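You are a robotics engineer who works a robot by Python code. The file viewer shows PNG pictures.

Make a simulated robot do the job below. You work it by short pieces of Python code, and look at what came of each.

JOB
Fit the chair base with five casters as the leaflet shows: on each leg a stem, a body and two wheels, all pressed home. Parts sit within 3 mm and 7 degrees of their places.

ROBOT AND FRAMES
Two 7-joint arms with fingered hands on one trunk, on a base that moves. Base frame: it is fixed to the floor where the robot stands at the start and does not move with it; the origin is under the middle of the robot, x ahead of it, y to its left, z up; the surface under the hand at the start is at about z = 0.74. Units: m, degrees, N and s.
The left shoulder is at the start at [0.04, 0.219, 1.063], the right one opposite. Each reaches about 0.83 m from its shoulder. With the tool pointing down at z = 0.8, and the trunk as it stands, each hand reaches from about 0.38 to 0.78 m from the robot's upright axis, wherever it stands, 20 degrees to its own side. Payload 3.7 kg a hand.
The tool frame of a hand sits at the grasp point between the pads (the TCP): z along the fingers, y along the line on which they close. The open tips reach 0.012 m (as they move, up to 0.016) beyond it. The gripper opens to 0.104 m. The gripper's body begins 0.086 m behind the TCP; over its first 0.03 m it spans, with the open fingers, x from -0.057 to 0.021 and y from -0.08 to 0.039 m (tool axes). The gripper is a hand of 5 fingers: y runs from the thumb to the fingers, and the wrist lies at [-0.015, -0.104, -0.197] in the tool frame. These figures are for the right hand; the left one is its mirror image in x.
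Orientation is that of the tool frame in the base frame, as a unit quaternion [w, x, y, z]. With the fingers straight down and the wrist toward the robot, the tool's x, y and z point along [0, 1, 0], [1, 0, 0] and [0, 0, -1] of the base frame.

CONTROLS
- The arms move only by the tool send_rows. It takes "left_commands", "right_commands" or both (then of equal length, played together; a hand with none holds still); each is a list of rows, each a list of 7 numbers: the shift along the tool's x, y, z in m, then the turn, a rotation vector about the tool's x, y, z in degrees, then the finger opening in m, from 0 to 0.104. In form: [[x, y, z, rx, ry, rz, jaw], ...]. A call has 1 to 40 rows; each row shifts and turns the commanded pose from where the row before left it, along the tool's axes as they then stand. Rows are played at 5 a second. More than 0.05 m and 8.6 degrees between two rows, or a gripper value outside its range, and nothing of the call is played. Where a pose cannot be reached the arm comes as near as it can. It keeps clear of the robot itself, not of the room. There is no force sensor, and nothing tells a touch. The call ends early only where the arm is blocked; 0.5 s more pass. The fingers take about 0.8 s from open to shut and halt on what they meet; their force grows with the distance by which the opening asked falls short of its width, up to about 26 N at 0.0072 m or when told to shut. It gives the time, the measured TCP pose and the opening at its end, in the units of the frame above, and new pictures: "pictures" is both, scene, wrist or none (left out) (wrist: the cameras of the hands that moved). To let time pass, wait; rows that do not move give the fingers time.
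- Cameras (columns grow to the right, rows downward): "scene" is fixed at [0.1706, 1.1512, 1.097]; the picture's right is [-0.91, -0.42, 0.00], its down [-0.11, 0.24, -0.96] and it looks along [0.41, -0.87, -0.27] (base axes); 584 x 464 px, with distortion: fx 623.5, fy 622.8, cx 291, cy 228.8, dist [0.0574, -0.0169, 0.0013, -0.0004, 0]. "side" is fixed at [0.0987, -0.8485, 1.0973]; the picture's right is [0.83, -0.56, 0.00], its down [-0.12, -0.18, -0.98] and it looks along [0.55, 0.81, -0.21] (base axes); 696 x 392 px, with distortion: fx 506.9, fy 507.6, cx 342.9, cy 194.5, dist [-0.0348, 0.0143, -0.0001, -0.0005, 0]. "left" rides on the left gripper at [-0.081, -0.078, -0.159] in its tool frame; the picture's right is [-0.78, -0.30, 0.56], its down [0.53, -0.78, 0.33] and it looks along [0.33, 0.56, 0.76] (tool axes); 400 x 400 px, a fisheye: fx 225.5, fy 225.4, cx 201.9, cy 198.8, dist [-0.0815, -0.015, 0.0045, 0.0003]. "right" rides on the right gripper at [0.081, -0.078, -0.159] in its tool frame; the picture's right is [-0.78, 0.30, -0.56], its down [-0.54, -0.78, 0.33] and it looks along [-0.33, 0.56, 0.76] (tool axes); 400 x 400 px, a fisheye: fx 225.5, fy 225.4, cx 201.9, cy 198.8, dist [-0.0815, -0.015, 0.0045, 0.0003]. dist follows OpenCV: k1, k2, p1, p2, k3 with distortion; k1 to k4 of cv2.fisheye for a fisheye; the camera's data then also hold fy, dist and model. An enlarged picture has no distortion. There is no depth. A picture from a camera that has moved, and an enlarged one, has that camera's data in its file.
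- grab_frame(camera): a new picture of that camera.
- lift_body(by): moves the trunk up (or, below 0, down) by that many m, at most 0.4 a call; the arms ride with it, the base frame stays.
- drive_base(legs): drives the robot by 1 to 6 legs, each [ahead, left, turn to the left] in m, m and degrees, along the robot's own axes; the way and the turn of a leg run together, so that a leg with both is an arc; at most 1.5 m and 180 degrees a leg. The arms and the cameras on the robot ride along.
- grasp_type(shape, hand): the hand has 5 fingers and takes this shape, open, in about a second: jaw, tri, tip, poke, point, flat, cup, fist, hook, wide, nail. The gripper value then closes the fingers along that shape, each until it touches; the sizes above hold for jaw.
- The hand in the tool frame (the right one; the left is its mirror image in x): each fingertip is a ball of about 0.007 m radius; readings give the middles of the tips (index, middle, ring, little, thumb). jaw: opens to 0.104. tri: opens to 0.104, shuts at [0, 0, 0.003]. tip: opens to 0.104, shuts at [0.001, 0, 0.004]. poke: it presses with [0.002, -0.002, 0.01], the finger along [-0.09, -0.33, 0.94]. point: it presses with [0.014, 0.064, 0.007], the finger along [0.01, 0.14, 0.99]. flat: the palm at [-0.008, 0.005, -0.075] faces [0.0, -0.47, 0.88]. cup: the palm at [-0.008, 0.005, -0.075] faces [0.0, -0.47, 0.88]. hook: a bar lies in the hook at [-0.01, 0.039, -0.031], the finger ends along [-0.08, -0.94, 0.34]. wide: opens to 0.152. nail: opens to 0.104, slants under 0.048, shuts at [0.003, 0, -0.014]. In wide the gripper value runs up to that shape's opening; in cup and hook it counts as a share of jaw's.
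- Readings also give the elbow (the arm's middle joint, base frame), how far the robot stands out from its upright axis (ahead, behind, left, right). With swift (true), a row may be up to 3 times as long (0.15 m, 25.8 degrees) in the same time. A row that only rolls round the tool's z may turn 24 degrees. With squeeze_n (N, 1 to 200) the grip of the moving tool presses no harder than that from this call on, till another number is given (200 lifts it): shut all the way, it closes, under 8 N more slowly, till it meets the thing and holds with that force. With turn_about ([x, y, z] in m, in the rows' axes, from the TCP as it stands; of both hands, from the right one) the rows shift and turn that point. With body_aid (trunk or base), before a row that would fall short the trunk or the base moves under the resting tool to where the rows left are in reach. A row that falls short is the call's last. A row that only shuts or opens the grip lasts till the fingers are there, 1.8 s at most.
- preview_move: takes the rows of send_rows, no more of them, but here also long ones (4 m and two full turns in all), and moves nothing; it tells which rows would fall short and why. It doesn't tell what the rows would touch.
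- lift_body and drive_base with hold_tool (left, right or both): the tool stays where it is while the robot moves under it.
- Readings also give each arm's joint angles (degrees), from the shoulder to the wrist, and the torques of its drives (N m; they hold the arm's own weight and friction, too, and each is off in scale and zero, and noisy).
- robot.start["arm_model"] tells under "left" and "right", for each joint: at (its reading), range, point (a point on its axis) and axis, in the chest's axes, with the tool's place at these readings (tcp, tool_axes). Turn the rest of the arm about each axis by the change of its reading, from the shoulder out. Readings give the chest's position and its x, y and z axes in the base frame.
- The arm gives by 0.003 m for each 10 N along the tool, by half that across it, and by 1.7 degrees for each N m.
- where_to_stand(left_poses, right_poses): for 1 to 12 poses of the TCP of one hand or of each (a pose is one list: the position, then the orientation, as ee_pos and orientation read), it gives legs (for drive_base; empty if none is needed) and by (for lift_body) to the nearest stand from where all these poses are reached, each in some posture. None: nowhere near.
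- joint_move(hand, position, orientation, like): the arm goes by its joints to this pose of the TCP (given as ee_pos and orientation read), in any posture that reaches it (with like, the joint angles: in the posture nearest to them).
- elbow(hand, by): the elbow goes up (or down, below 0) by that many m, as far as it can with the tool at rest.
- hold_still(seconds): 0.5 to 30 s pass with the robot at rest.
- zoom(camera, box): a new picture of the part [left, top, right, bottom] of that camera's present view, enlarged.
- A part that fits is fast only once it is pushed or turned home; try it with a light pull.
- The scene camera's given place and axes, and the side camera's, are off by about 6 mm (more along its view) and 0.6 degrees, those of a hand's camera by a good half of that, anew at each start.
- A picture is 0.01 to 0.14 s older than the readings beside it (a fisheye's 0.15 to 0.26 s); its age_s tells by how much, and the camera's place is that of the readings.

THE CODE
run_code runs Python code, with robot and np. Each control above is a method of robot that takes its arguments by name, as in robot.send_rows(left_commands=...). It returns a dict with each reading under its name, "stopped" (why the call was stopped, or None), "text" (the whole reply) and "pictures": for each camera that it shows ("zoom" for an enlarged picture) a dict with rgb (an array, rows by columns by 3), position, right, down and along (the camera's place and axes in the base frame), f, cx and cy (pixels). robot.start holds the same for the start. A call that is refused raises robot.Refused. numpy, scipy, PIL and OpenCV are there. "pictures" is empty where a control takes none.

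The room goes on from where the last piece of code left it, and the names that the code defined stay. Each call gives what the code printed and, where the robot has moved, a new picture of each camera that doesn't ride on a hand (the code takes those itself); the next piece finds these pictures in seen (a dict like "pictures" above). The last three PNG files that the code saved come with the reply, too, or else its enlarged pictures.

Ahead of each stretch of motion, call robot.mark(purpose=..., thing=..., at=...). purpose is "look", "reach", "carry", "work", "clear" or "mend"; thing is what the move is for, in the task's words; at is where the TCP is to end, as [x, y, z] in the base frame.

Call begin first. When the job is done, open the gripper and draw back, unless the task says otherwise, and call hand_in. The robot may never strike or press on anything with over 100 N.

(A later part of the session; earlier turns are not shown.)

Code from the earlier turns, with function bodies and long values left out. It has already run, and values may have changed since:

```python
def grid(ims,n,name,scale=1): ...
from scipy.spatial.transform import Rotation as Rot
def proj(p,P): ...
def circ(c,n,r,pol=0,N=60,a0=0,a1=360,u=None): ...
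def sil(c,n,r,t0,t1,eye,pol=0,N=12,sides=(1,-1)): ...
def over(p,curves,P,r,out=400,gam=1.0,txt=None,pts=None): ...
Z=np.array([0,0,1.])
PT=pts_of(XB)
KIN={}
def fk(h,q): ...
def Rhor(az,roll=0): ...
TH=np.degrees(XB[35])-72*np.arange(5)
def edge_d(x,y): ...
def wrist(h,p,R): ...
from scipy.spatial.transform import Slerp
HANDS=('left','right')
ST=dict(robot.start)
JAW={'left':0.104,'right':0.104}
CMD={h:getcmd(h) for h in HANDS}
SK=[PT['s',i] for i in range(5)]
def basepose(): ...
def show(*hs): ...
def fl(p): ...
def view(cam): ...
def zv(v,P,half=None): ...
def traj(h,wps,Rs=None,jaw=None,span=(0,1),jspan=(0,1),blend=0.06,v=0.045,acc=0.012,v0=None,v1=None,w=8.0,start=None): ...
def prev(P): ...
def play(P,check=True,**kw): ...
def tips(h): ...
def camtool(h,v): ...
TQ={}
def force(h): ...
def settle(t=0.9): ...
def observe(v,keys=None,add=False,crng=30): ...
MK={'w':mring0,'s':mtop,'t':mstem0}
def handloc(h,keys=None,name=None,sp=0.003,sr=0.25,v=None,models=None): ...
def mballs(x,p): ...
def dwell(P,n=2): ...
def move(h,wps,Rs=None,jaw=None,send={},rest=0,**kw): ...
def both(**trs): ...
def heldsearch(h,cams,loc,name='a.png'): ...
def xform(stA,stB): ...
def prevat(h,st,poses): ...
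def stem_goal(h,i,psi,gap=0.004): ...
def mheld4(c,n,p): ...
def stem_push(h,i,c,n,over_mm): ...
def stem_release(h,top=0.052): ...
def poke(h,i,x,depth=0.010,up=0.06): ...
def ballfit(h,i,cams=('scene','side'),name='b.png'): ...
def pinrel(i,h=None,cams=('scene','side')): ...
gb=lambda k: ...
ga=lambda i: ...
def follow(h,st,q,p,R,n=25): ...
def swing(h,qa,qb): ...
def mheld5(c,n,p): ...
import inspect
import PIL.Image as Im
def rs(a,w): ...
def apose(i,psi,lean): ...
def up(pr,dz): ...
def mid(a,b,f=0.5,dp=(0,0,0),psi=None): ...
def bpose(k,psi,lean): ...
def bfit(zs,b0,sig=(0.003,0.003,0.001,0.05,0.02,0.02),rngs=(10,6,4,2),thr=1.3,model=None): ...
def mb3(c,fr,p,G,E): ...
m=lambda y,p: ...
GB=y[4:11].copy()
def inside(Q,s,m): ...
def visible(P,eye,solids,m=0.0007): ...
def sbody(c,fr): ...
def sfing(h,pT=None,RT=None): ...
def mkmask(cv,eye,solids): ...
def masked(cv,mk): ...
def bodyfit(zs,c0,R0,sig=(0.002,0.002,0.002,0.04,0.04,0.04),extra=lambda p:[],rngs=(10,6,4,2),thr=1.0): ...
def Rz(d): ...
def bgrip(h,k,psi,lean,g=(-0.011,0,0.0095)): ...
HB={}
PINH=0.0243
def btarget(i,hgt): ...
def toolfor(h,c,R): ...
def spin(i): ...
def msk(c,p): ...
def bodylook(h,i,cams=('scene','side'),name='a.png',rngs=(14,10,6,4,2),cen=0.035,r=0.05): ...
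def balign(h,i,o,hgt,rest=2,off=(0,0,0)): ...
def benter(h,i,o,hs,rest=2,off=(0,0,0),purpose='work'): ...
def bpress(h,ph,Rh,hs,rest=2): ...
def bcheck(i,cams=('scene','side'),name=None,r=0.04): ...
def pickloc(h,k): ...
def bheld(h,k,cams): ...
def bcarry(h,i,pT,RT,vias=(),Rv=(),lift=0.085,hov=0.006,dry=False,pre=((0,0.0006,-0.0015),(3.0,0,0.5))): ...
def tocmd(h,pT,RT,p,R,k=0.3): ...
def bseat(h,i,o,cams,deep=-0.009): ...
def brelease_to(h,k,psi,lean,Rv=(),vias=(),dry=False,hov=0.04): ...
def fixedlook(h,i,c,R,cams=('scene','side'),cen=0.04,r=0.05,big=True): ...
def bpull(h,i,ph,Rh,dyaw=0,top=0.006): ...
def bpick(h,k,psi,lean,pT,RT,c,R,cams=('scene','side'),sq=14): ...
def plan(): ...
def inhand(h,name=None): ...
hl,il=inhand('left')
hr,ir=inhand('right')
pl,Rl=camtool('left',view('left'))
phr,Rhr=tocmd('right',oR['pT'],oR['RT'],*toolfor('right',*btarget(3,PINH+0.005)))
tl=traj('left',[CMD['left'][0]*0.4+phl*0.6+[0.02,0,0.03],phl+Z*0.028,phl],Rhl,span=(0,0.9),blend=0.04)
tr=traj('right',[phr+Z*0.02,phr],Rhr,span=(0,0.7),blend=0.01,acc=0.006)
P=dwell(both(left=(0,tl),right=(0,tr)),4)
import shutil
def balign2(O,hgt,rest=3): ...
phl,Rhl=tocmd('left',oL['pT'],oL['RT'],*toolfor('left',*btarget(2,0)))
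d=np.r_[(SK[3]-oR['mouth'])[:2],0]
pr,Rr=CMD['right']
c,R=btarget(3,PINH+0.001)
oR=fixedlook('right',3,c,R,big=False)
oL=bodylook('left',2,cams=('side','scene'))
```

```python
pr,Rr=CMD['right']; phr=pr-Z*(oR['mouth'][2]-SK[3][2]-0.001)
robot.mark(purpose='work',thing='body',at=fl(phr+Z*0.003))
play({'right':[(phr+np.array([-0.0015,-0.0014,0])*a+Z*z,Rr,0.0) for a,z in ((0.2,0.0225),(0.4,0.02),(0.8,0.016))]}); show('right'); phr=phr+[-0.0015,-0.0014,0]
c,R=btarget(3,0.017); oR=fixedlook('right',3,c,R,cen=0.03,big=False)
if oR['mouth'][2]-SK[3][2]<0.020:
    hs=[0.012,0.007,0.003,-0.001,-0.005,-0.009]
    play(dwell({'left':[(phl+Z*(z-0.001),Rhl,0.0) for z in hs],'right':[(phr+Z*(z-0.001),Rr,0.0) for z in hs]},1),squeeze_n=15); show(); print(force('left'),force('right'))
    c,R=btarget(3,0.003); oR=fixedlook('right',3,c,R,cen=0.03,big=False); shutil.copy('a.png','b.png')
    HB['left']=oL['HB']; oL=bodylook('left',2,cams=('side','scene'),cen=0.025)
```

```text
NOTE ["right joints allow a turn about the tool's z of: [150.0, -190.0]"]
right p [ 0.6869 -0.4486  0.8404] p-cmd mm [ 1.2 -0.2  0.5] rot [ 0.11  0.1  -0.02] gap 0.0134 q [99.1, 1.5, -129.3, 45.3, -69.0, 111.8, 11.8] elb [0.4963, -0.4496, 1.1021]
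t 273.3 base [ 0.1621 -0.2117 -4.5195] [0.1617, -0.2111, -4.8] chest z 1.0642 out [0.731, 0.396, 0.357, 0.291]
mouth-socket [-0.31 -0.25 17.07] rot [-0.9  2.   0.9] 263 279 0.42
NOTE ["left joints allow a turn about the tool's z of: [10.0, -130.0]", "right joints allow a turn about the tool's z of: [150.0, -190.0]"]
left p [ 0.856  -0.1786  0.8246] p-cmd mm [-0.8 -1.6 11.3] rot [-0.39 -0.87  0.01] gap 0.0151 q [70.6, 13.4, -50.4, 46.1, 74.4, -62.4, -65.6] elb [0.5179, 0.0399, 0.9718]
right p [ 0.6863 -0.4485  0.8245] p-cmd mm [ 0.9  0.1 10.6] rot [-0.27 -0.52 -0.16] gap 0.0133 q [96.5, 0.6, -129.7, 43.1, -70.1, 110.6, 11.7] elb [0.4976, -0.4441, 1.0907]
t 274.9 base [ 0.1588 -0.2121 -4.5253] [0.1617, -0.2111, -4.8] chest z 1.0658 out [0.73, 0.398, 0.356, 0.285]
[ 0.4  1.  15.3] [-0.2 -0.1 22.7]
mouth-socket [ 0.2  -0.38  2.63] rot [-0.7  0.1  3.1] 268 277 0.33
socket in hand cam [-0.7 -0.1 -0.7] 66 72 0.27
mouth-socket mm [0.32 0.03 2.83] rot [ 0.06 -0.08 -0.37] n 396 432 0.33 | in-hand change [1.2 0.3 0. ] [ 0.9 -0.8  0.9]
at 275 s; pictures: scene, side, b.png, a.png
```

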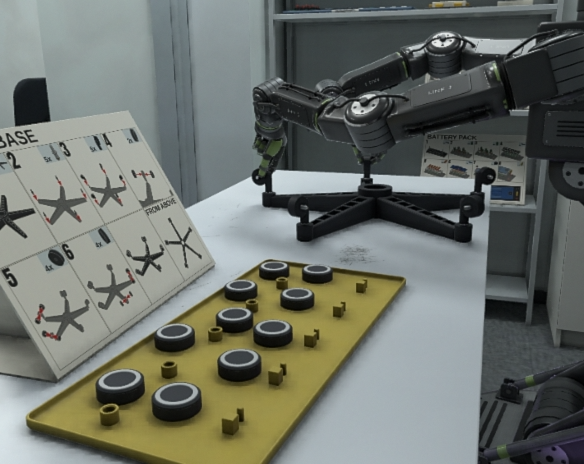

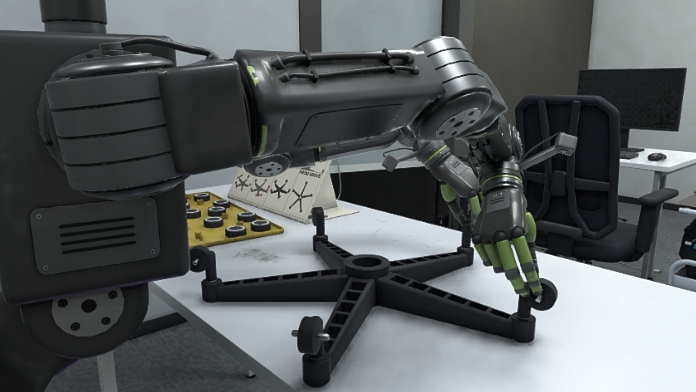

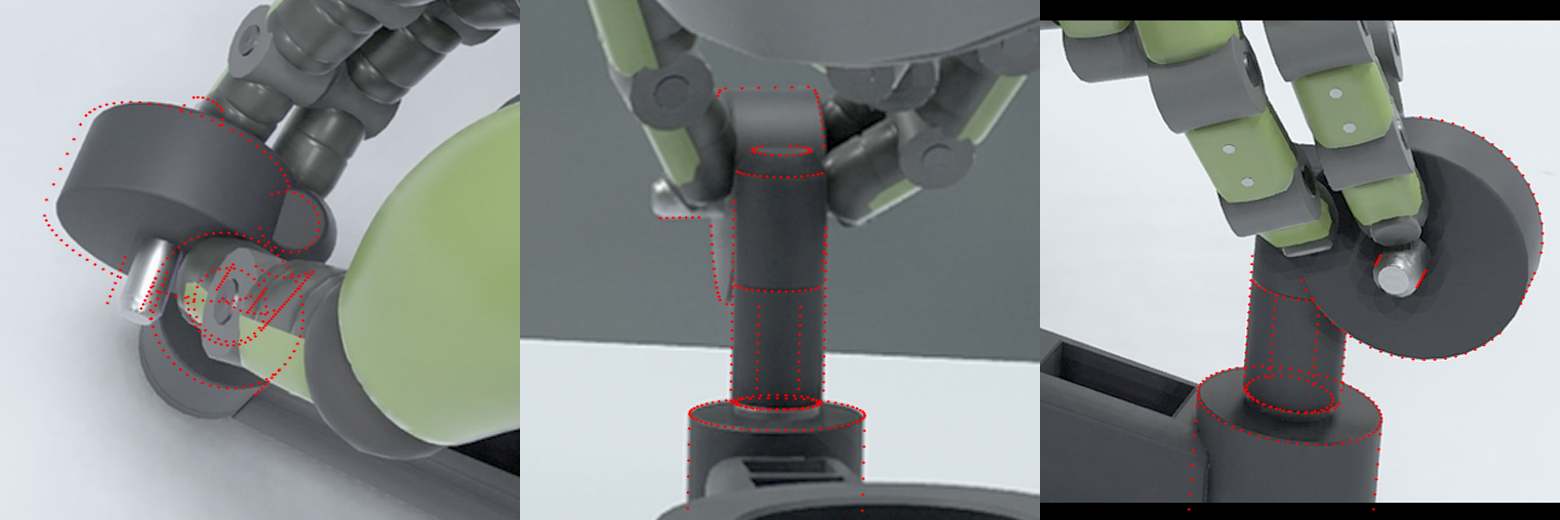

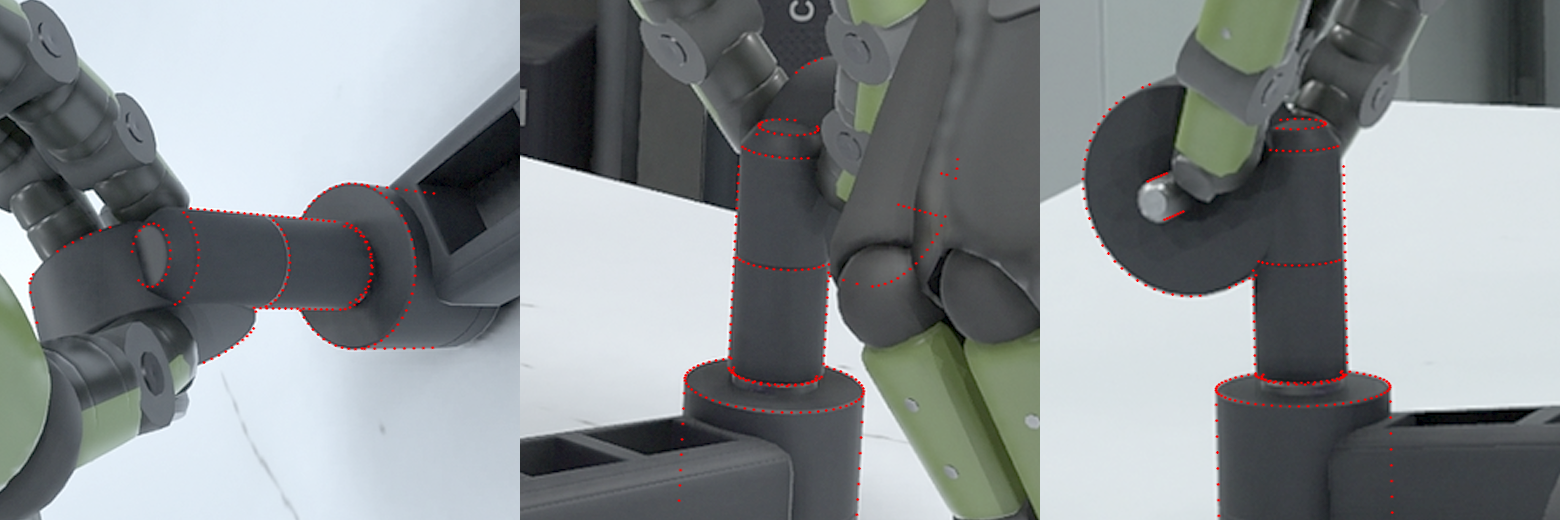

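```python
def pullrows(i,ph,Rh,dyaw,top): return [(SK[i]+Rz(dyaw*a)@(ph-SK[i])+Z*z,Rz(dyaw*a)@Rh,0.0) for z,a in ((-0.004,0.2),(0.001,0.7),(top-0.0015,1),(top,1))]
P={'left':pullrows(2,phl,Rhl,0,0.005),'right':pullrows(3,phr,Rr,-3,0.0042)}
robot.mark(purpose='work',thing='body',at=fl(P['left'][-1][0])); play(dwell(P,1)); show(); print(force('left'),force('right'))
c,R=btarget(3,0.003); oR=fixedlook('right',3,c,R,cen=0.03,big=False); shutil.copy('a.png','b.png')
HB['left']=oL['HB']; oL=bodylook('left',2,cams=('side','scene'),cen=0.025)
```

```text
NOTE ["left joints allow a turn about the tool's z of: [20.0, -130.0]", "right joints allow a turn about the tool's z of: [140.0, -190.0]"]
left p [ 0.8573 -0.1758  0.827 ] p-cmd mm [ 0.5  1.2 -1.3] rot [ 0.14  0.   -0.01] gap 0.0146 q [70.9, 14.0, -50.4, 47.5, 74.1, -63.9, -64.3] elb [0.5194, 0.0446, 0.9809]
right p [ 0.6852 -0.4484  0.828 ] p-cmd mm [ 0.3  0.4 -0.1] rot [-0.    0.06  0.29] gap 0.0125 q [96.6, 0.6, -129.2, 42.0, -68.7, 112.1, 12.9] elb [0.4978, -0.4438, 1.0901]
t 276.3 base [ 0.1649 -0.2118 -4.5253] [0.1617, -0.2111, -4.8] chest z 1.0662 out [0.731, 0.395, 0.359, 0.286]
[ 0.8 -1.7 -5.1] [ 0.9  2.8 -4.4]
mouth-socket [ 0.23 -0.34  2.7 ] rot [-0.7 -0.   2.8] 276 283 0.32
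socket in hand cam [-0.6 -0.9  0.1] 69 79 0.27
mouth-socket mm [0.16 0.2  2.9 ] rot [-0.81 -0.73 -0.34] n 394 432 0.34 | in-hand change [-1.   0.4  1.1] [-1.3  1.3 -0.6]
at 276 s; pictures: scene, side, b.png, a.png
```

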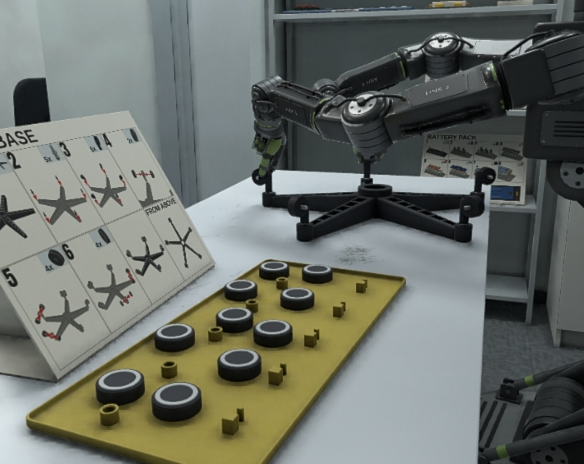

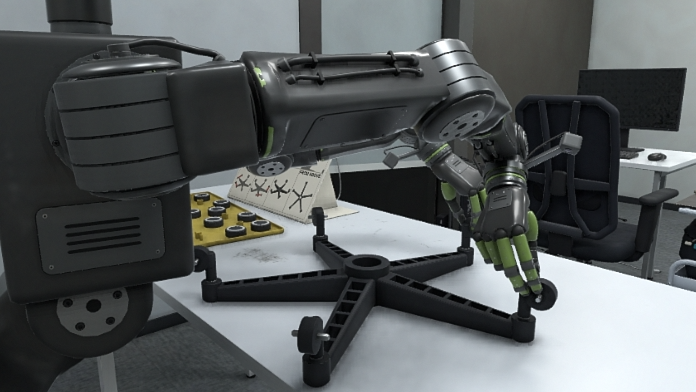

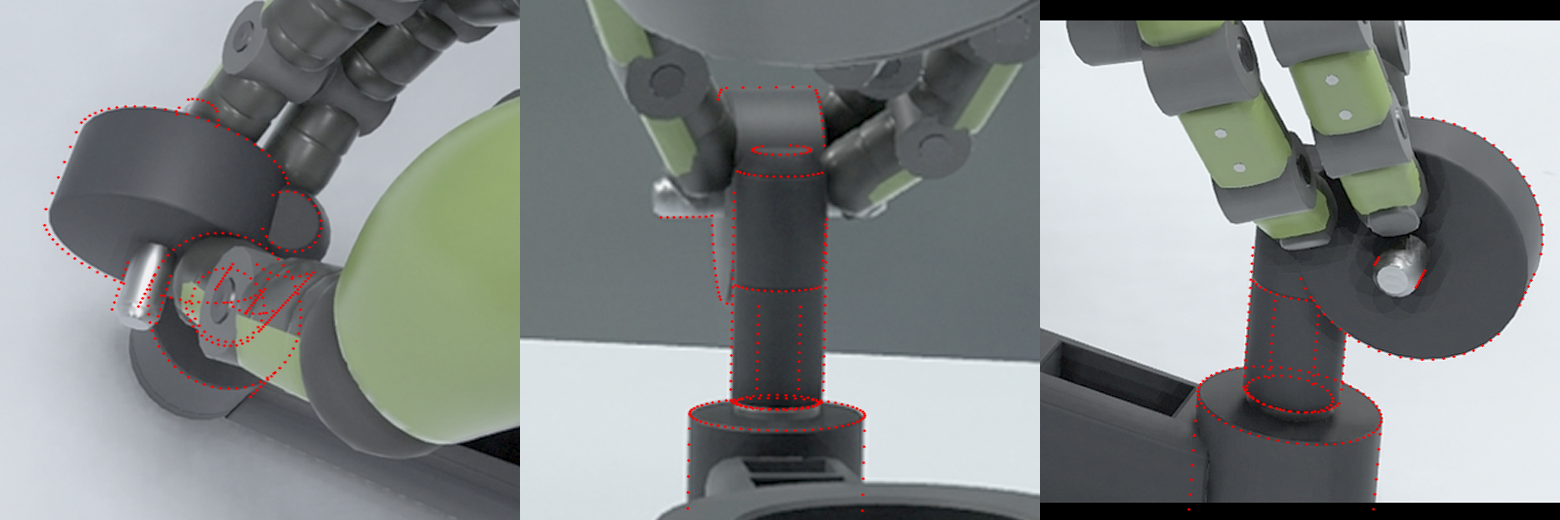

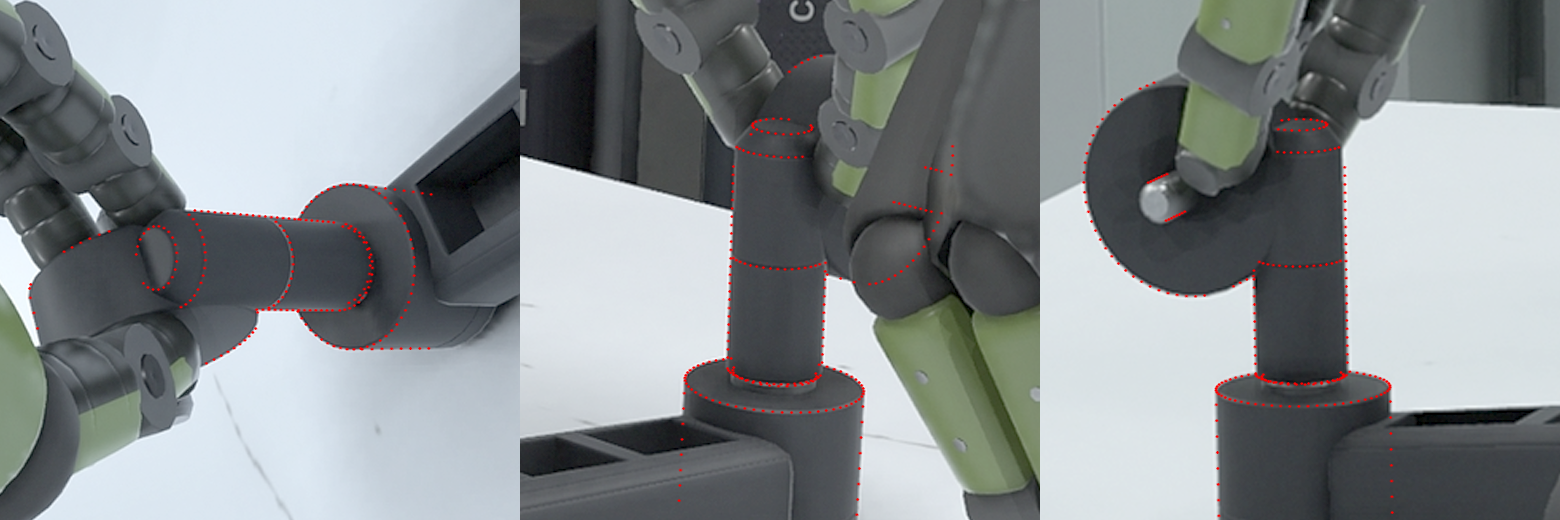

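```python
for h in HANDS:
    print(h); 
    for k,v in KIN[h].items(): print(k,np.round(v,4).tolist() if isinstance(v,np.ndarray) else v)
for h in HANDS:
    p,R,P,A=fk(h,np.zeros(7)); print(h,p.round(4),R.round(3).tolist()); print(P.round(4)); print(A.round(3))
import os; print(os.cpu_count())
print([ (k,PT[k].round(4)) for k in PT if k[0] in 'wt'])
```

```text
left
at [16.74, 98.76, 18.46, 114.64, 96.61, -84.78, 27.25]
rg [[-66.0, 170.0], [-23.0, 147.0], [-147.0, 147.0], [2.0, 144.0], [-164.0, 164.0], [-115.0, 115.0], [-172.0, 172.0]]
pt [[0.0391, 0.1487, 0.0009], [0.0391, 0.2172, 0.001], [0.0349, 0.3113, 0.0151], [0.0415, 0.5297, 0.0593], [0.1189, 0.5044, 0.1098], [0.2705, 0.4135, 0.2014], [0.3037, 0.4136, 0.1575]]
ax [[0.0, -1.0, -0.0018], [0.9574, -0.0005, 0.2888], [0.044, -0.9881, -0.1475], [0.5739, 0.1459, -0.8058], [-0.7616, 0.4567, -0.4598], [-0.3651, -0.8885, -0.2779], [-0.6025, -0.0021, 0.7981]]
tcp [0.3751, 0.399, 0.0042]
R [[-0.0004, 1.0, 0.0008], [1.0, 0.0004, 0.0023], [0.0023, 0.0008, -1.0]]
right
at [102.36, 18.44, -72.67, 111.53, -109.07, 106.2, -93.19]
rg [[-66.0, 170.0], [-23.0, 147.0], [-147.0, 147.0], [2.0, 144.0], [-164.0, 164.0], [-115.0, 115.0], [-172.0, 172.0]]
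pt [[0.0391, -0.1525, 0.0003], [0.0391, -0.221, 0.0002], [0.1273, -0.2512, 0.0196], [0.3376, -0.3034, 0.0719], [0.3448, -0.2129, 0.1024], [0.3199, -0.0221, 0.1538], [0.3529, -0.022, 0.1098]]
ax [[0.0, -1.0, -0.0018], [0.2149, 0.0018, -0.9766], [0.9265, -0.3166, 0.2033], [-0.2971, -0.2842, 0.9116], [-0.1253, 0.958, 0.2578], [-0.7976, 0.0573, -0.6005], [0.6016, 0.0024, -0.7988]]
tcp [0.4242, -0.0065, -0.0435]
R [[-0.0002, 1.0, -0.0003], [1.0, 0.0002, 0.0029], [0.0029, -0.0003, -1.0]]
left [ 0.0046  0.2037 -0.8295] [[-0.0, 0.799, -0.601], [1.0, 0.001, 0.001], [0.002, -0.601, -0.799]]
[[ 0.0391  0.1487  0.0009]
 [ 0.0391  0.2172  0.001 ]
 [ 0.0392  0.2174 -0.0942]
 [ 0.0593  0.2178 -0.3163]
 [ 0.0395  0.2179 -0.41  ]
 [ 0.0397  0.2183 -0.6091]
 [ 0.0398  0.2184 -0.6641]]
[[ 0.    -1.    -0.002]
 [ 1.     0.     0.001]
 [-0.001 -0.002  1.   ]
 [ 0.    -1.    -0.002]
 [-0.001 -0.002  1.   ]
 [ 0.    -1.    -0.002]
 [-0.001 -0.002  1.   ]]
right [ 0.0047 -0.2044 -0.8303] [[-0.0, 0.799, -0.601], [1.0, 0.001, 0.002], [0.002, -0.601, -0.799]]
[[ 0.0391 -0.1525  0.0003]
 [ 0.0391 -0.221   0.0002]
 [ 0.0393 -0.2209 -0.0951]
 [ 0.0594 -0.2205 -0.317 ]
 [ 0.0395 -0.2202 -0.4107]
 [ 0.0397 -0.2198 -0.6099]
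 [ 0.0398 -0.2198 -0.6649]]
[[ 0.    -1.    -0.002]
 [-1.     0.    -0.001]
 [ 0.001  0.002 -1.   ]
 [ 0.    -1.    -0.002]
 [ 0.001  0.002 -1.   ]
 [ 0.    -1.    -0.002]
 [ 0.001  0.002 -1.   ]]
2
[(('w', 0), array([0.6066, 0.2761, 0.7651])), (('w', 1), array([0.5357, 0.2624, 0.7651])), (('w', 2), array([0.6131, 0.3761, 0.7651])), (('w', 3), array([0.5209, 0.3738, 0.7651])), (('w', 4), array([0.5668, 0.4752, 0.7651])), (('w', 5), array([0.6091, 0.5518, 0.7651])), (('w', 6), array([0.5014, 0.4921, 0.7651])), (('w', 7), array([0.4991, 0.5822, 0.7651])), (('w', 8), array([0.5916, 0.6751, 0.7651])), (('w', 9), array([0.5193, 0.6758, 0.7651])), (('t', 0), array([0.5704, 0.3219, 0.7719])), (('t', 1), array([0.5695, 0.4218, 0.7719])), (('t', 2), array([0.5685, 0.5217, 0.7719])), (('t', 3), array([0.5676, 0.6216, 0.7719])), (('t', 4), array([0.5666, 0.7214, 0.7719]))]
at 276 s; pictures: none, as the robot has not moved
```

```python
def RY(a): c,s=np.cos(a),np.sin(a); o=np.zeros_like(a); return np.stack([np.stack([c,o,s],-1),np.stack([o,o+1,o],-1),np.stack([-s,o,c],-1)],-2)
R0T=np.array([[0,0.799,-0.601],[1,0,0],[0,-0.601,-0.799]]); R0T/=np.linalg.norm(R0T,axis=0)
UA=np.array([0.0202,0,-0.3173]); FA=np.array([-0.0197,0,-0.2929]); RG=KIN['left']['rg']
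SH={'left':np.array([0.0391,0.2172,0.001]),'right':np.array([0.0391,-0.221,0.0002])}
_q4=np.radians(np.linspace(8,150,400)); _d=np.linalg.norm(UA+RY(-_q4)@FA,axis=1)
SW=np.radians(np.arange(-180,180,5.0))
def ikv(h,W,R,sw=SW):
    """chest frame; W (N,3), R (N,3,3) -> q (N,S,2,7) deg, elbow (N,S,3), ok(N). swivel 0 = elbow down, + = outward"""
    s=1 if h=='left' else -1; v=W-SH[h]; d=np.linalg.norm(v,axis=1); ok=(d<_d[0])&(d>_d[-1]); q4=np.interp(-d,-_d,_q4); n=v/d[:,None]
    R4=RY(-q4); w0=UA+R4@FA; n0=w0/np.linalg.norm(w0,axis=1)[:,None]; e0=UA-n0*(n0@UA)[:,None]; e0/=np.linalg.norm(e0,axis=1)[:,None]
    B0=np.stack([n0,e0,np.cross(n0,e0)],-1)
    dn=-Z-n*(-n[:,2])[:,None]; dn/=np.linalg.norm(dn,axis=1)[:,None]; out=s*np.cross(n,dn)
    e=np.cos(sw)[None,:,None]*dn[:,None]+np.sin(sw)[None,:,None]*out[:,None]; nn=np.broadcast_to(n[:,None],e.shape)
    R3=np.stack([nn,e,np.cross(nn,e)],-1)@B0.transpose(0,2,1)[:,None]
    q=np.zeros(e.shape[:2]+(2,2,7))
    for b,sg in enumerate((1,-1)):
        sb=np.clip(-R3[...,1,2],-1,1); cb=sg*np.sqrt(1-sb**2); B=np.arctan2(sb,cb)
        q[...,b,:,0]=(-np.arctan2(R3[...,0,2]*sg,R3[...,2,2]*sg))[...,None]; q[...,b,:,1]=(s*B)[...,None]; q[...,b,:,2]=np.arctan2(R3[...,1,0]*sg,R3[...,1,1]*sg)[...,None]
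    q[...,3]=q4[:,None,None,None]
    M=(R3@R4[:,None]).transpose(0,1,3,2)@(R@R0T.T)[:,None]
    for b,sg in enumerate((1,-1)):
        th=sg*np.arccos(np.clip(M[...,2,2],-1,1))
        q[...,b,4]=np.arctan2(sg*M[...,1,2],sg*M[...,0,2])[...,None]; q[...,b,5]=-th[...,None]; q[...,b,6]=np.arctan2(sg*M[...,2,1],-sg*M[...,2,0])[...,None]
    q=np.degrees(q); return q.reshape(q.shape[:2]+(4,7)),SH[h]+R3@UA,ok
def margin(q): return np.minimum(q-RG[:,0],RG[:,1]-q).min(-1)
for h in HANDS:
    q=np.array(ST[h+'_joint angles']); p,R,P,A=fk(h,q); Q,E,ok=ikv(h,wrist(h,p,R)[None],R[None]); dd=abs(Q[0]-q).max(-1); a,b=np.unravel_index(dd.argmin(),dd.shape)
    print(h,q,Q[0,a,b].round(1),np.degrees(SW[a]),b,E[0,a].round(3),P[3].round(3))
```

```text
left [ 70.9  14.  -50.4  47.5  74.1 -63.9 -64.3] [ 70.5  13.7 -49.   47.5  72.8 -64.5 -64.5] 50.0 0 [ 0.338  0.278 -0.091] [ 0.338  0.279 -0.089]
right [  96.6    0.6 -129.2   42.   -68.7  112.1   12.9] [  91.2  -34.  -111.5   42.1  -37.1  101.3   25.1] -110.0 1 [ 0.313 -0.059 -0.001] [ 0.356 -0.209  0.024]
at 276 s; pictures: none, as the robot has not moved
```

```python
h='right'; q=np.array(ST[h+'_joint angles']); p,R,P,A=fk(h,q); print(wrist(h,p,R),P[5],P[1]); Q,E,ok=ikv(h,wrist(h,p,R)[None],R[None])
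a=np.linalg.norm(E[0]-P[3],axis=1).argmin(); print(np.degrees(SW[a]),E[0,a],Q[0,a].round(1))
for b in range(4): print(fk(h,Q[0,a,b])[0].round(3),p.round(3))
```

```text
[ 0.5999 -0.0709 -0.0621] [ 0.6    -0.0709 -0.0621] [ 0.0391 -0.221   0.0002]
130.0 [ 0.3558 -0.2083  0.0258] [[  97.     0.5  129.9   42.1 -112.1 -111.7  167.2]
 [  97.     0.5  129.9   42.1   67.9  111.7  -12.8]
 [ -83.   179.5  -50.1   42.1 -112.1 -111.7  167.2]
 [ -83.   179.5  -50.1   42.1   67.9  111.7  -12.8]]
[ 0.526 -0.277 -0.247] [ 0.54  -0.197 -0.237]
[ 0.526 -0.277 -0.247] [ 0.54  -0.197 -0.237]
[ 0.526 -0.277 -0.247] [ 0.54  -0.197 -0.237]
[ 0.526 -0.277 -0.247] [ 0.54  -0.197 -0.237]
at 276 s; pictures: none, as the robot has not moved
```

```python
_ikv=ikv
def ikv(h,W,R,sw=SW):
    q,E,ok=_ikv(h,W,R,sw)
    if h=='right': q[...,[2,4,6]]*=-1
    return q,E,ok
WOFF={'left':np.array([0.015,-0.1044,-0.1972]),'right':np.array([-0.015,-0.1044,-0.1972])}
CAMO={'left':np.array([-0.081,-0.078,-0.159]),'right':np.array([0.081,-0.078,-0.159])}
AXZ=0.817
AXC=[np.r_[(SK[i]+GB[3]*Rz(TH[i])[:,0])[:2],AXZ] for i in range(5)]
def segd(a,b,c):
    e=b-a; t=np.clip(((c-a)*e).sum(-1)/(e*e).sum(-1),0,1); return np.linalg.norm(a+t[...,None]*e-c,axis=-1)
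def armclear(S,E,W,i=None):
    """world; smallest clearance of upper arm and forearm from table, casters, legs"""
    cl=np.minimum(E[...,2]-0.065,W[...,2]-0.045)-0.742
    for j in range(5):
        cl=np.minimum(cl,np.minimum(segd(S,E,AXC[j])-0.06,segd(E,W,AXC[j])-0.045)-0.035)
    return cl
def wpose(i,side,roll,out=0.02):
    """side +1: wheel on the body's +axle side (left of the trail); the tool points at the body"""
    a=Rz(TH[i])[:,1]*side; R=Rhor(np.degrees(np.arctan2(-a[1],-a[0])),roll); return AXC[i]+a*out,R
def evalarm(h,sts,poses,i=None):
    """sts (K,4), poses list -> margin (K,S,4) over all poses, clearance (K,S)"""
    sts=np.array(sts,float); K=len(sts); Rc=Rot.from_euler('z',sts[:,2:3],degrees=True).as_matrix(); o=np.c_[sts[:,0],sts[:,1]+0.002,1.064+sts[:,3]]
    M=None
    for p,R in poses:
        W=p+R@WOFF[h]; q,E,ok=ikv(h,np.einsum('kji,kj->ki',Rc,W-o),Rc.transpose(0,2,1)@R)
        m=np.where(ok[:,None,None],np.minimum(margin(q),(q[...,3]-22)),-99); Ew=np.einsum('kij,ksj->ksi',Rc,E)+o[:,None]; Sw=(Rc@SH[h]+o)[:,None]
        cl=armclear(np.broadcast_to(Sw,Ew.shape),Ew,np.broadcast_to(W,Ew.shape))
        # keep the forearm and elbow off the chest
        Ec=E; Wc=np.einsum('kji,kj->ki',Rc,W-o)[:,None]; 
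        for t in (0,0.33,0.66,1):
            X=Ec+(Wc-Ec)*t; dd=np.maximum(abs(X-[0,0,-0.05])-[0.11,0.135,0.2],0); cl=np.minimum(cl,np.linalg.norm(dd,axis=-1)-0.06)
        M=(m,cl) if M is None else (np.minimum(M[0],m),np.minimum(M[1],cl))
    return M+(q,Ew)
def standok(x,y,hd):
    if edge_d(x,y)<0.135 and y>-0.9: return False
    if np.hypot(x-0.43,y+0.69)<0.36 or np.hypot(x-0.255,y-0.78)<0.36: return False
    return True
print(edge_d(0.16,-0.21))
def search(i,xs,ys,hds,rolls=range(-90,91,15),top=6):
    sts=np.array([(x,y,hd,0) for x in xs for y in ys for hd in hds if standok(x,y,hd)]); res={}
    for h in HANDS:
        for side in (1,-1):
            best=np.zeros((len(sts),len(rolls)))
            for k,r in enumerate(rolls):
                m,cl,_,_=evalarm(h,sts,[wpose(i,side,r,0.012),wpose(i,side,r,0.055)])
                m=np.where(cl>0.015,m.max(-1),-99); best[:,k]=m.max(1)
            res[h,side]=best
    for sl in (1,-1):
        sc=np.minimum(res['left',sl].max(1),res['right',-sl].max(1))
        for k in np.argsort(-sc)[:top]:
            if sc[k]>0: print('ABCDE'[i],'left side',sl,sts[k,:3],round(sc[k],1),'L',dict(zip(rolls,res['left',sl][k].clip(0).astype(int).tolist())).values(),'R',res['right',-sl][k].clip(0).astype(int).tolist())
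    return sts,res
import time; t0=time.time()
S2=search(2,[0.12,0.15,0.18,0.2],np.arange(-0.35,-0.04,0.05),range(-10,21,10),top=4); print(time.time()-t0)
```

```text
0.1683912611717974
C left side 1 [ 0.2 -0.3  0. ] 7.2 L dict_values([0, 0, 0, 0, 0, 0, 0, 0, 17, 24, 14, 0, 0]) R [0, 0, 0, 7, 0, 0, 0, 0, 0, 0, 0, 0, 0]
2.5402328968048096
at 276 s; pictures: none, as the robot has not moved
```

```python
src=inspect.getsource(evalarm).replace("(q[...,3]-22)","1.3*(q[...,3]-14)"); exec(src)
def search(i,xs,ys,hds,rolls=range(-90,91,15),top=4,lz=(0,),wp=None):
    wp=wp or wpose
    sts=np.array([(x,y,hd,l) for x in xs for y in ys for hd in hds for l in lz if standok(x,y,hd)]); res={}
    for h in HANDS:
        for side in (1,-1):
            best=np.zeros((len(sts),len(rolls)))
            for k,r in enumerate(rolls):
                m,cl,_,_=evalarm(h,sts,[wp(i,side,r,0.012),wp(i,side,r,0.05)])
                m=np.where(cl>0.015,m.max(-1),-99); best[:,k]=m.max(1)
            res[h,side]=best
    for sl in (1,-1):
        sc=np.minimum(res['left',sl].max(1),res['right',-sl].max(1))
        for k in np.argsort(-sc)[:top]:
            f=lambda a:{r:int(v) for r,v in zip(rolls,a) if v>0}
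            if sc[k]>-15: print('ABCDE'[i],'left side',sl,sts[k].round(2),round(sc[k],1),'L',f(res['left',sl][k]),'R',f(res['right',-sl][k]))
    return sts,res
SW=np.radians(np.arange(-40,180,10.0)); ikv.__defaults__=(SW,)
t0=time.time()
S2=search(2,[0.15,0.18,0.2],np.arange(-0.35,-0.04,0.05),range(-10,21,10))
S0=search(0,[-0.15,-0.05,0.05,0.12],np.arange(-0.1,0.41,0.1),range(-60,1,15))
S4=search(4,[-0.05,0.05,0.12,0.2],np.arange(-0.7,-0.29,0.1),range(0,61,15))
print(time.time()-t0)
```

```text
C left side 1 [ 0.2 -0.3  0.   0. ] 19.8 L {15: 12, 30: 33, 45: 25} R {-45: 19}
C left side 1 [ 0.18 -0.2   0.    0.  ] 5.9 L {15: 3, 30: 30, 45: 36} R {-45: 5}
C left side 1 [ 0.2 -0.3 10.   0. ] 4.2 L {45: 4} R {-60: 3, -45: 43, -30: 42, -15: 26}
C left side 1 [ 0.18 -0.25  0.    0.  ] -1.7 L {30: 25, 45: 27} R {}
A left side 1 [  0.05   0.2  -45.     0.  ] -9.1 L {} R {}
A left side 1 [  0.12   0.   -15.     0.  ] -11.3 L {} R {}
A left side 1 [ 0.12 -0.1   0.    0.  ] -12.2 L {} R {}
A left side 1 [ -0.05   0.1  -15.     0.  ] -13.0 L {} R {}
A left side -1 [ -0.15   0.2  -30.     0.  ] 57.1 L {-30: 30, -15: 43, 0: 54, 15: 61, 30: 61, 45: 58, 60: 55, 75: 50} R {-75: 54, -60: 53, -45: 54, -30: 57, -15: 55, 0: 53, 15: 48, 30: 42, 45: 26}
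A left side -1 [ -0.15   0.1  -15.     0.  ] 56.8 L {-30: 11, -15: 33, 0: 44, 15: 54, 30: 57, 45: 52, 60: 51, 75: 43} R {-75: 34, -60: 32, -45: 31, -30: 33, -15: 37, 0: 42, 15: 49, 30: 56, 45: 53, 60: 45, 75: 37}
A left side -1 [ -0.05   0.3  -45.     0.  ] 55.8 L {-75: 25, -60: 35, -45: 46, -30: 54, -15: 56, 0: 49, 15: 43, 30: 39, 45: 37, 60: 37, 75: 39} R {-75: 46, -60: 49, -45: 54, -30: 55, -15: 52, 0: 48, 15: 37, 30: 19}
A left side -1 [ -0.05   0.2  -30.     0.  ] 52.9 L {-75: 19, -60: 29, -45: 39, -30: 47, -15: 55, 0: 49, 15: 43, 30: 39, 45: 37, 60: 37, 75: 39} R {-75: 36, -60: 34, -45: 34, -30: 36, -15: 40, 0: 45, 15: 52, 30: 48, 45: 41, 60: 32, 75: 22}
E left side 1 [ 0.05 -0.4   0.    0.  ] -10.2 L {} R {}
E left side 1 [ 0.05 -0.6  30.    0.  ] -10.5 L {} R {}
E left side 1 [ 0.05 -0.5  15.    0.  ] -12.1 L {} R {}
E left side 1 [ 0.12 -0.5  30.    0.  ] -13.5 L {} R {}
E left side -1 [-0.05 -0.7  45.    0.  ] 55.1 L {-45: 26, -30: 39, -15: 45, 0: 49, 15: 52, 30: 55, 45: 53, 60: 53, 75: 50} R {-75: 46, -60: 44, -45: 44, -30: 47, -15: 51, 0: 58, 15: 51, 30: 42, 45: 31, 60: 19, 75: 4}
E left side -1 [-0.05 -0.7  30.    0.  ] 55.1 L {-75: 16, -60: 27, -45: 38, -30: 46, -15: 57, 0: 53, 15: 47, 30: 42, 45: 40, 60: 40, 75: 42} R {-75: 47, -60: 51, -45: 55, -30: 53, -15: 50, 0: 46, 15: 41, 30: 32}
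E left side -1 [-0.05 -0.6  30.    0.  ] 53.8 L {-75: 37, -60: 44, -45: 53, -30: 52, -15: 44, 0: 38, 15: 33, 30: 29, 45: 28, 60: 28, 75: 31} R {-75: 41, -60: 45, -45: 45, -30: 47, -15: 52, 0: 55, 15: 44, 30: 35, 45: 24, 60: 11}
E left side -1 [ 0.05 -0.7  45.    0.  ] 52.7 L {-75: 16, -60: 26, -45: 36, -30: 44, -15: 54, 0: 48, 15: 42, 30: 38, 45: 36, 60: 36, 75: 38} R {-75: 30, -60: 28, -45: 27, -30: 29, -15: 33, 0: 38, 15: 45, 30: 52, 45: 47, 60: 40, 75: 32}
2.780857801437378
at 276 s; pictures: none, as the robot has not moved
```

```python
t0=time.time()
S1=search(1,[0.1,0.14,0.17,0.2],np.arange(-0.4,0.5,0.08),range(-90,91,15))
print(time.time()-t0)
S3=search(3,[0.12,0.16,0.19,0.22],np.arange(-0.5,0.1,0.08),range(-90,91,15))
print(time.time()-t0)
```

```text
B left side 1 [ 0.17 -0.16 45.    0.  ] 26.2 L {-90: 37, -75: 39, -60: 40, -45: 41, -30: 40, -15: 39, 0: 37, 15: 35, 30: 33, 45: 30, 60: 28} R {-60: 26, -45: 25, -30: 22, -15: 4}
B left side 1 [ 0.2  -0.32 60.    0.  ] 25.3 L {-60: 3, -45: 22, -30: 27, -15: 30, 0: 32, 15: 33, 30: 28, 45: 30, 60: 29} R {-60: 11, -45: 25, -30: 14}
B left side 1 [ 0.17 -0.24 60.    0.  ] 25.2 L {-75: 10, -60: 16, -45: 20, -30: 22, -15: 24, 0: 25, 15: 25, 30: 22, 45: 22, 60: 21} R {-60: 8, -45: 29, -30: 28, -15: 21}
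B left side 1 [ 0.17 -0.08 45.    0.  ] 25.1 L {-90: 34, -75: 35, -60: 35, -45: 34, -30: 33, -15: 31, 0: 29, 15: 27, 30: 24, 45: 22, 60: 19} R {-60: 19, -45: 25, -30: 23, -15: 22, 0: 12, 15: 0}
B left side -1 [  0.14   0.16 -60.     0.  ] -0.8 L {} R {45: 0, 60: 0}
B left side -1 [  0.14   0.24 -75.     0.  ] -2.9 L {15: 1, 30: 2} R {}
B left side -1 [  0.14   0.08 -60.     0.  ] -10.6 L {0: 2, 15: 3, 30: 1} R {}
B left side -1 [  0.14   0.16 -75.     0.  ] -11.0 L {0: 1, 15: 3, 30: 3, 45: 2} R {}
3.374600887298584
D left side 1 [  0.19  -0.26 -45.     0.  ] 29.9 L {0: 14, 15: 25, 30: 29, 45: 29, 60: 9} R {-60: 26, -45: 27, -30: 29, -15: 31, 0: 32, 15: 34, 30: 34, 45: 33, 60: 32, 75: 30, 90: 28}
D left side 1 [  0.19  -0.34 -45.     0.  ] 27.3 L {-15: 7, 0: 18, 15: 25, 30: 27, 45: 27, 60: 4} R {-60: 16, -45: 18, -30: 21, -15: 23, 0: 24, 15: 26, 30: 27, 45: 27, 60: 27, 75: 26, 90: 25}
D left side 1 [  0.19  -0.18 -45.     0.  ] 23.9 L {30: 13, 45: 23, 60: 11} R {-60: 33, -45: 35, -30: 36, -15: 29, 0: 39, 15: 39, 30: 38, 45: 36, 60: 33, 75: 30, 90: 25}
D left side 1 [  0.16  -0.26 -45.     0.  ] 23.4 L {30: 15, 45: 23, 60: 23} R {-60: 22, -45: 24, -30: 25, -15: 27, 0: 28, 15: 29, 30: 28, 45: 27, 60: 25, 75: 23, 90: 20}
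5.816544771194458
at 276 s; pictures: none, as the robot has not moved
```

```python
vs=[view(c) for c in ('right','left','side','scene')]
bp=basepose(); Rc=Rz(bp[2]); o=np.array([bp[0],bp[1]+0.002,0])
def boxpts(x0,x1,w,z0,z1,n=14):
    P=[]
    for a in np.linspace(0,1,n):
        for y in (-w,w):
            for z in (z0,z1): P.append([x0+(x1-x0)*a,y,z])
            for x in (x0,x1): P.append([x,y,z0+(z1-z0)*a])
        for x in (x0,x1):
            for z in (z0,z1): P.append([x,-w+2*w*a,z])
    return o+np.array(P)@Rc.T
import cv2
ims=[]
for v in (vs[0],vs[2],vs[3]):
    sc=2; im=cv2.resize((255*(v['rgb']/255)**0.6).astype(np.uint8),None,fx=sc,fy=sc,interpolation=cv2.INTER_CUBIC).copy()
    for P,col in ((boxpts(-0.1,0.11,0.135,0.85,1.15),(255,0,0)),(boxpts(-0.06,0.06,0.1,0.70,0.85),(0,255,0))):
        for uv in proj(v,P):
            if np.isfinite(uv).all() and abs(uv).max()<3000: cv2.circle(im,tuple(((uv+0.5)*sc).astype(int)),1,col,-1)
    ims.append(im)
Im.fromarray(ims[0]).save('a.png'); Im.fromarray(ims[1][:,:700]).save('b.png'); Im.fromarray(ims[2][:,600:]).save('c.png')
```

```text
at 276 s; pictures: a.png, b.png, c.png
```

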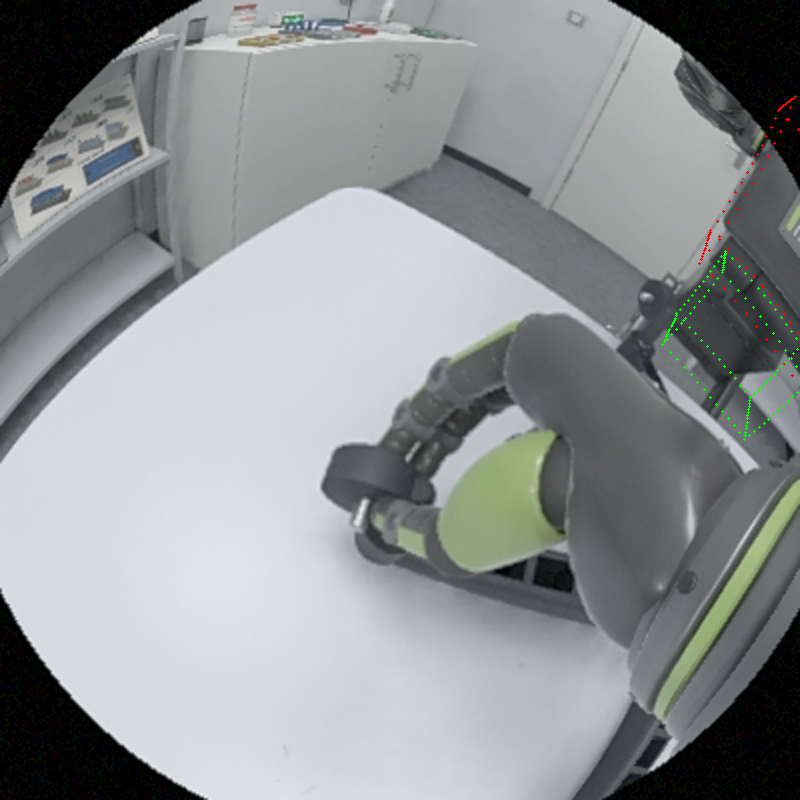

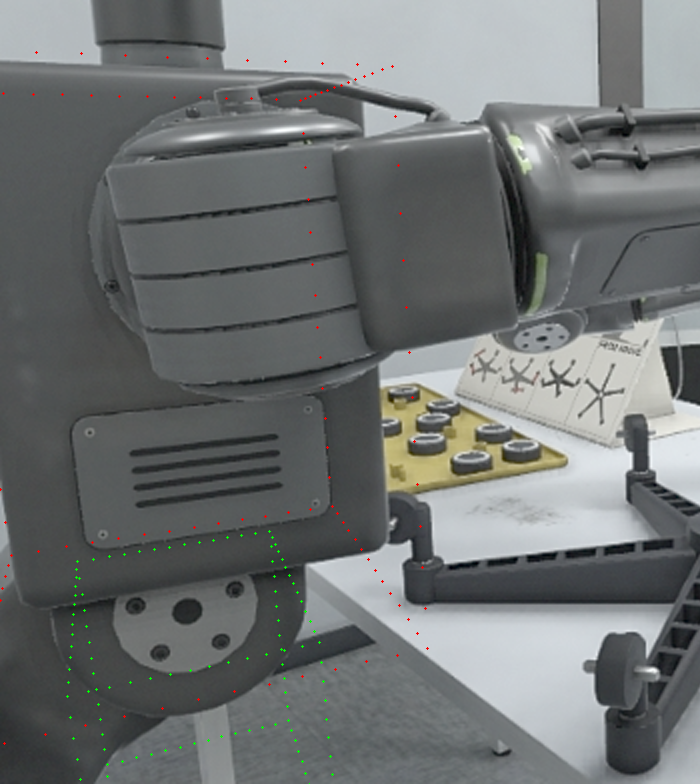

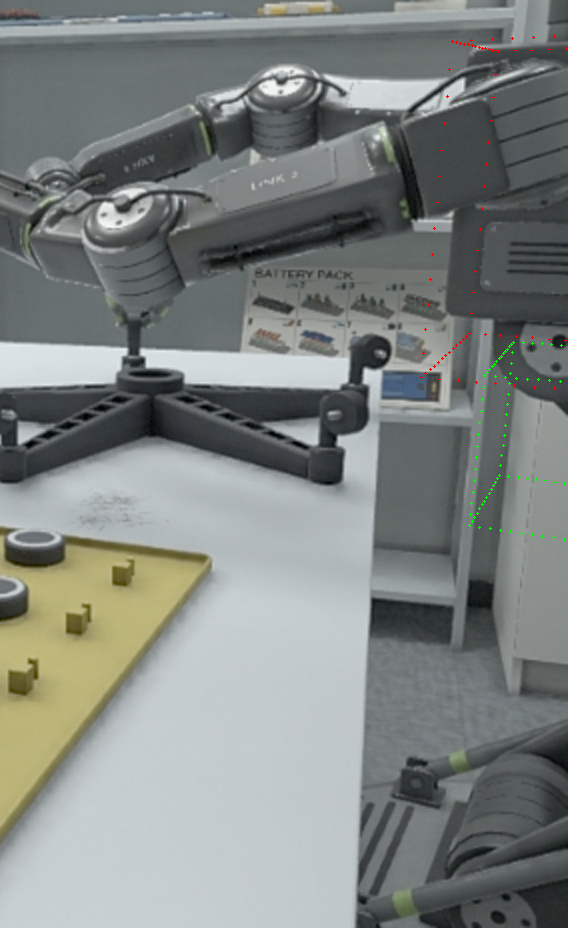

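```python
print(MK)
v=view('scene'); zs=[]
for k in (8,9,7,5):
    z=zv(v,PT['w',k]-Z*0.008,max(48,0.036*v['f']/np.linalg.norm(PT['w',k]-v['position']))); z['k']=k; zs.append(z)
def mwh(c,n,p,G):
    """c ring-face centre, n outward normal of the ring face"""
    ri,ro,rf,R,d1,d2,rb,d3=G; e=p['position']; w=e-c
    return [circ(c,n,ri,0,40),circ(c,n,ro,0,48),sil(c,n,R,-d2+0.001,-d1-0.001,e,0,8),circ(c-n*d1,n,R,0,30,-85,85,w),circ(c-n*d2,n,R,0,30,-80,80,w),circ(c,n,rf,0,30,110,250,w)]
GW=np.array([0.0167,0.0214,0.022,0.025,0.004,0.016,0.024,0.017])
grid([over(z,None,PT['w',z['k']]-Z*0.008,0.033,780,0.5) for z in zs[:2]]+[over(z,mwh(PT['w',z['k']],Z,z,GW),PT['w',z['k']]-Z*0.008,0.033,780,0.5) for z in zs[:2]],2,'a.png')
```

```text
{'w': <function <lambda> at 0x7fb67939b920>, 's': <function <lambda> at 0x7fb679c5db20>, 't': <function <lambda> at 0x7fb67939ba60>}
at 276 s; pictures: a.png
```

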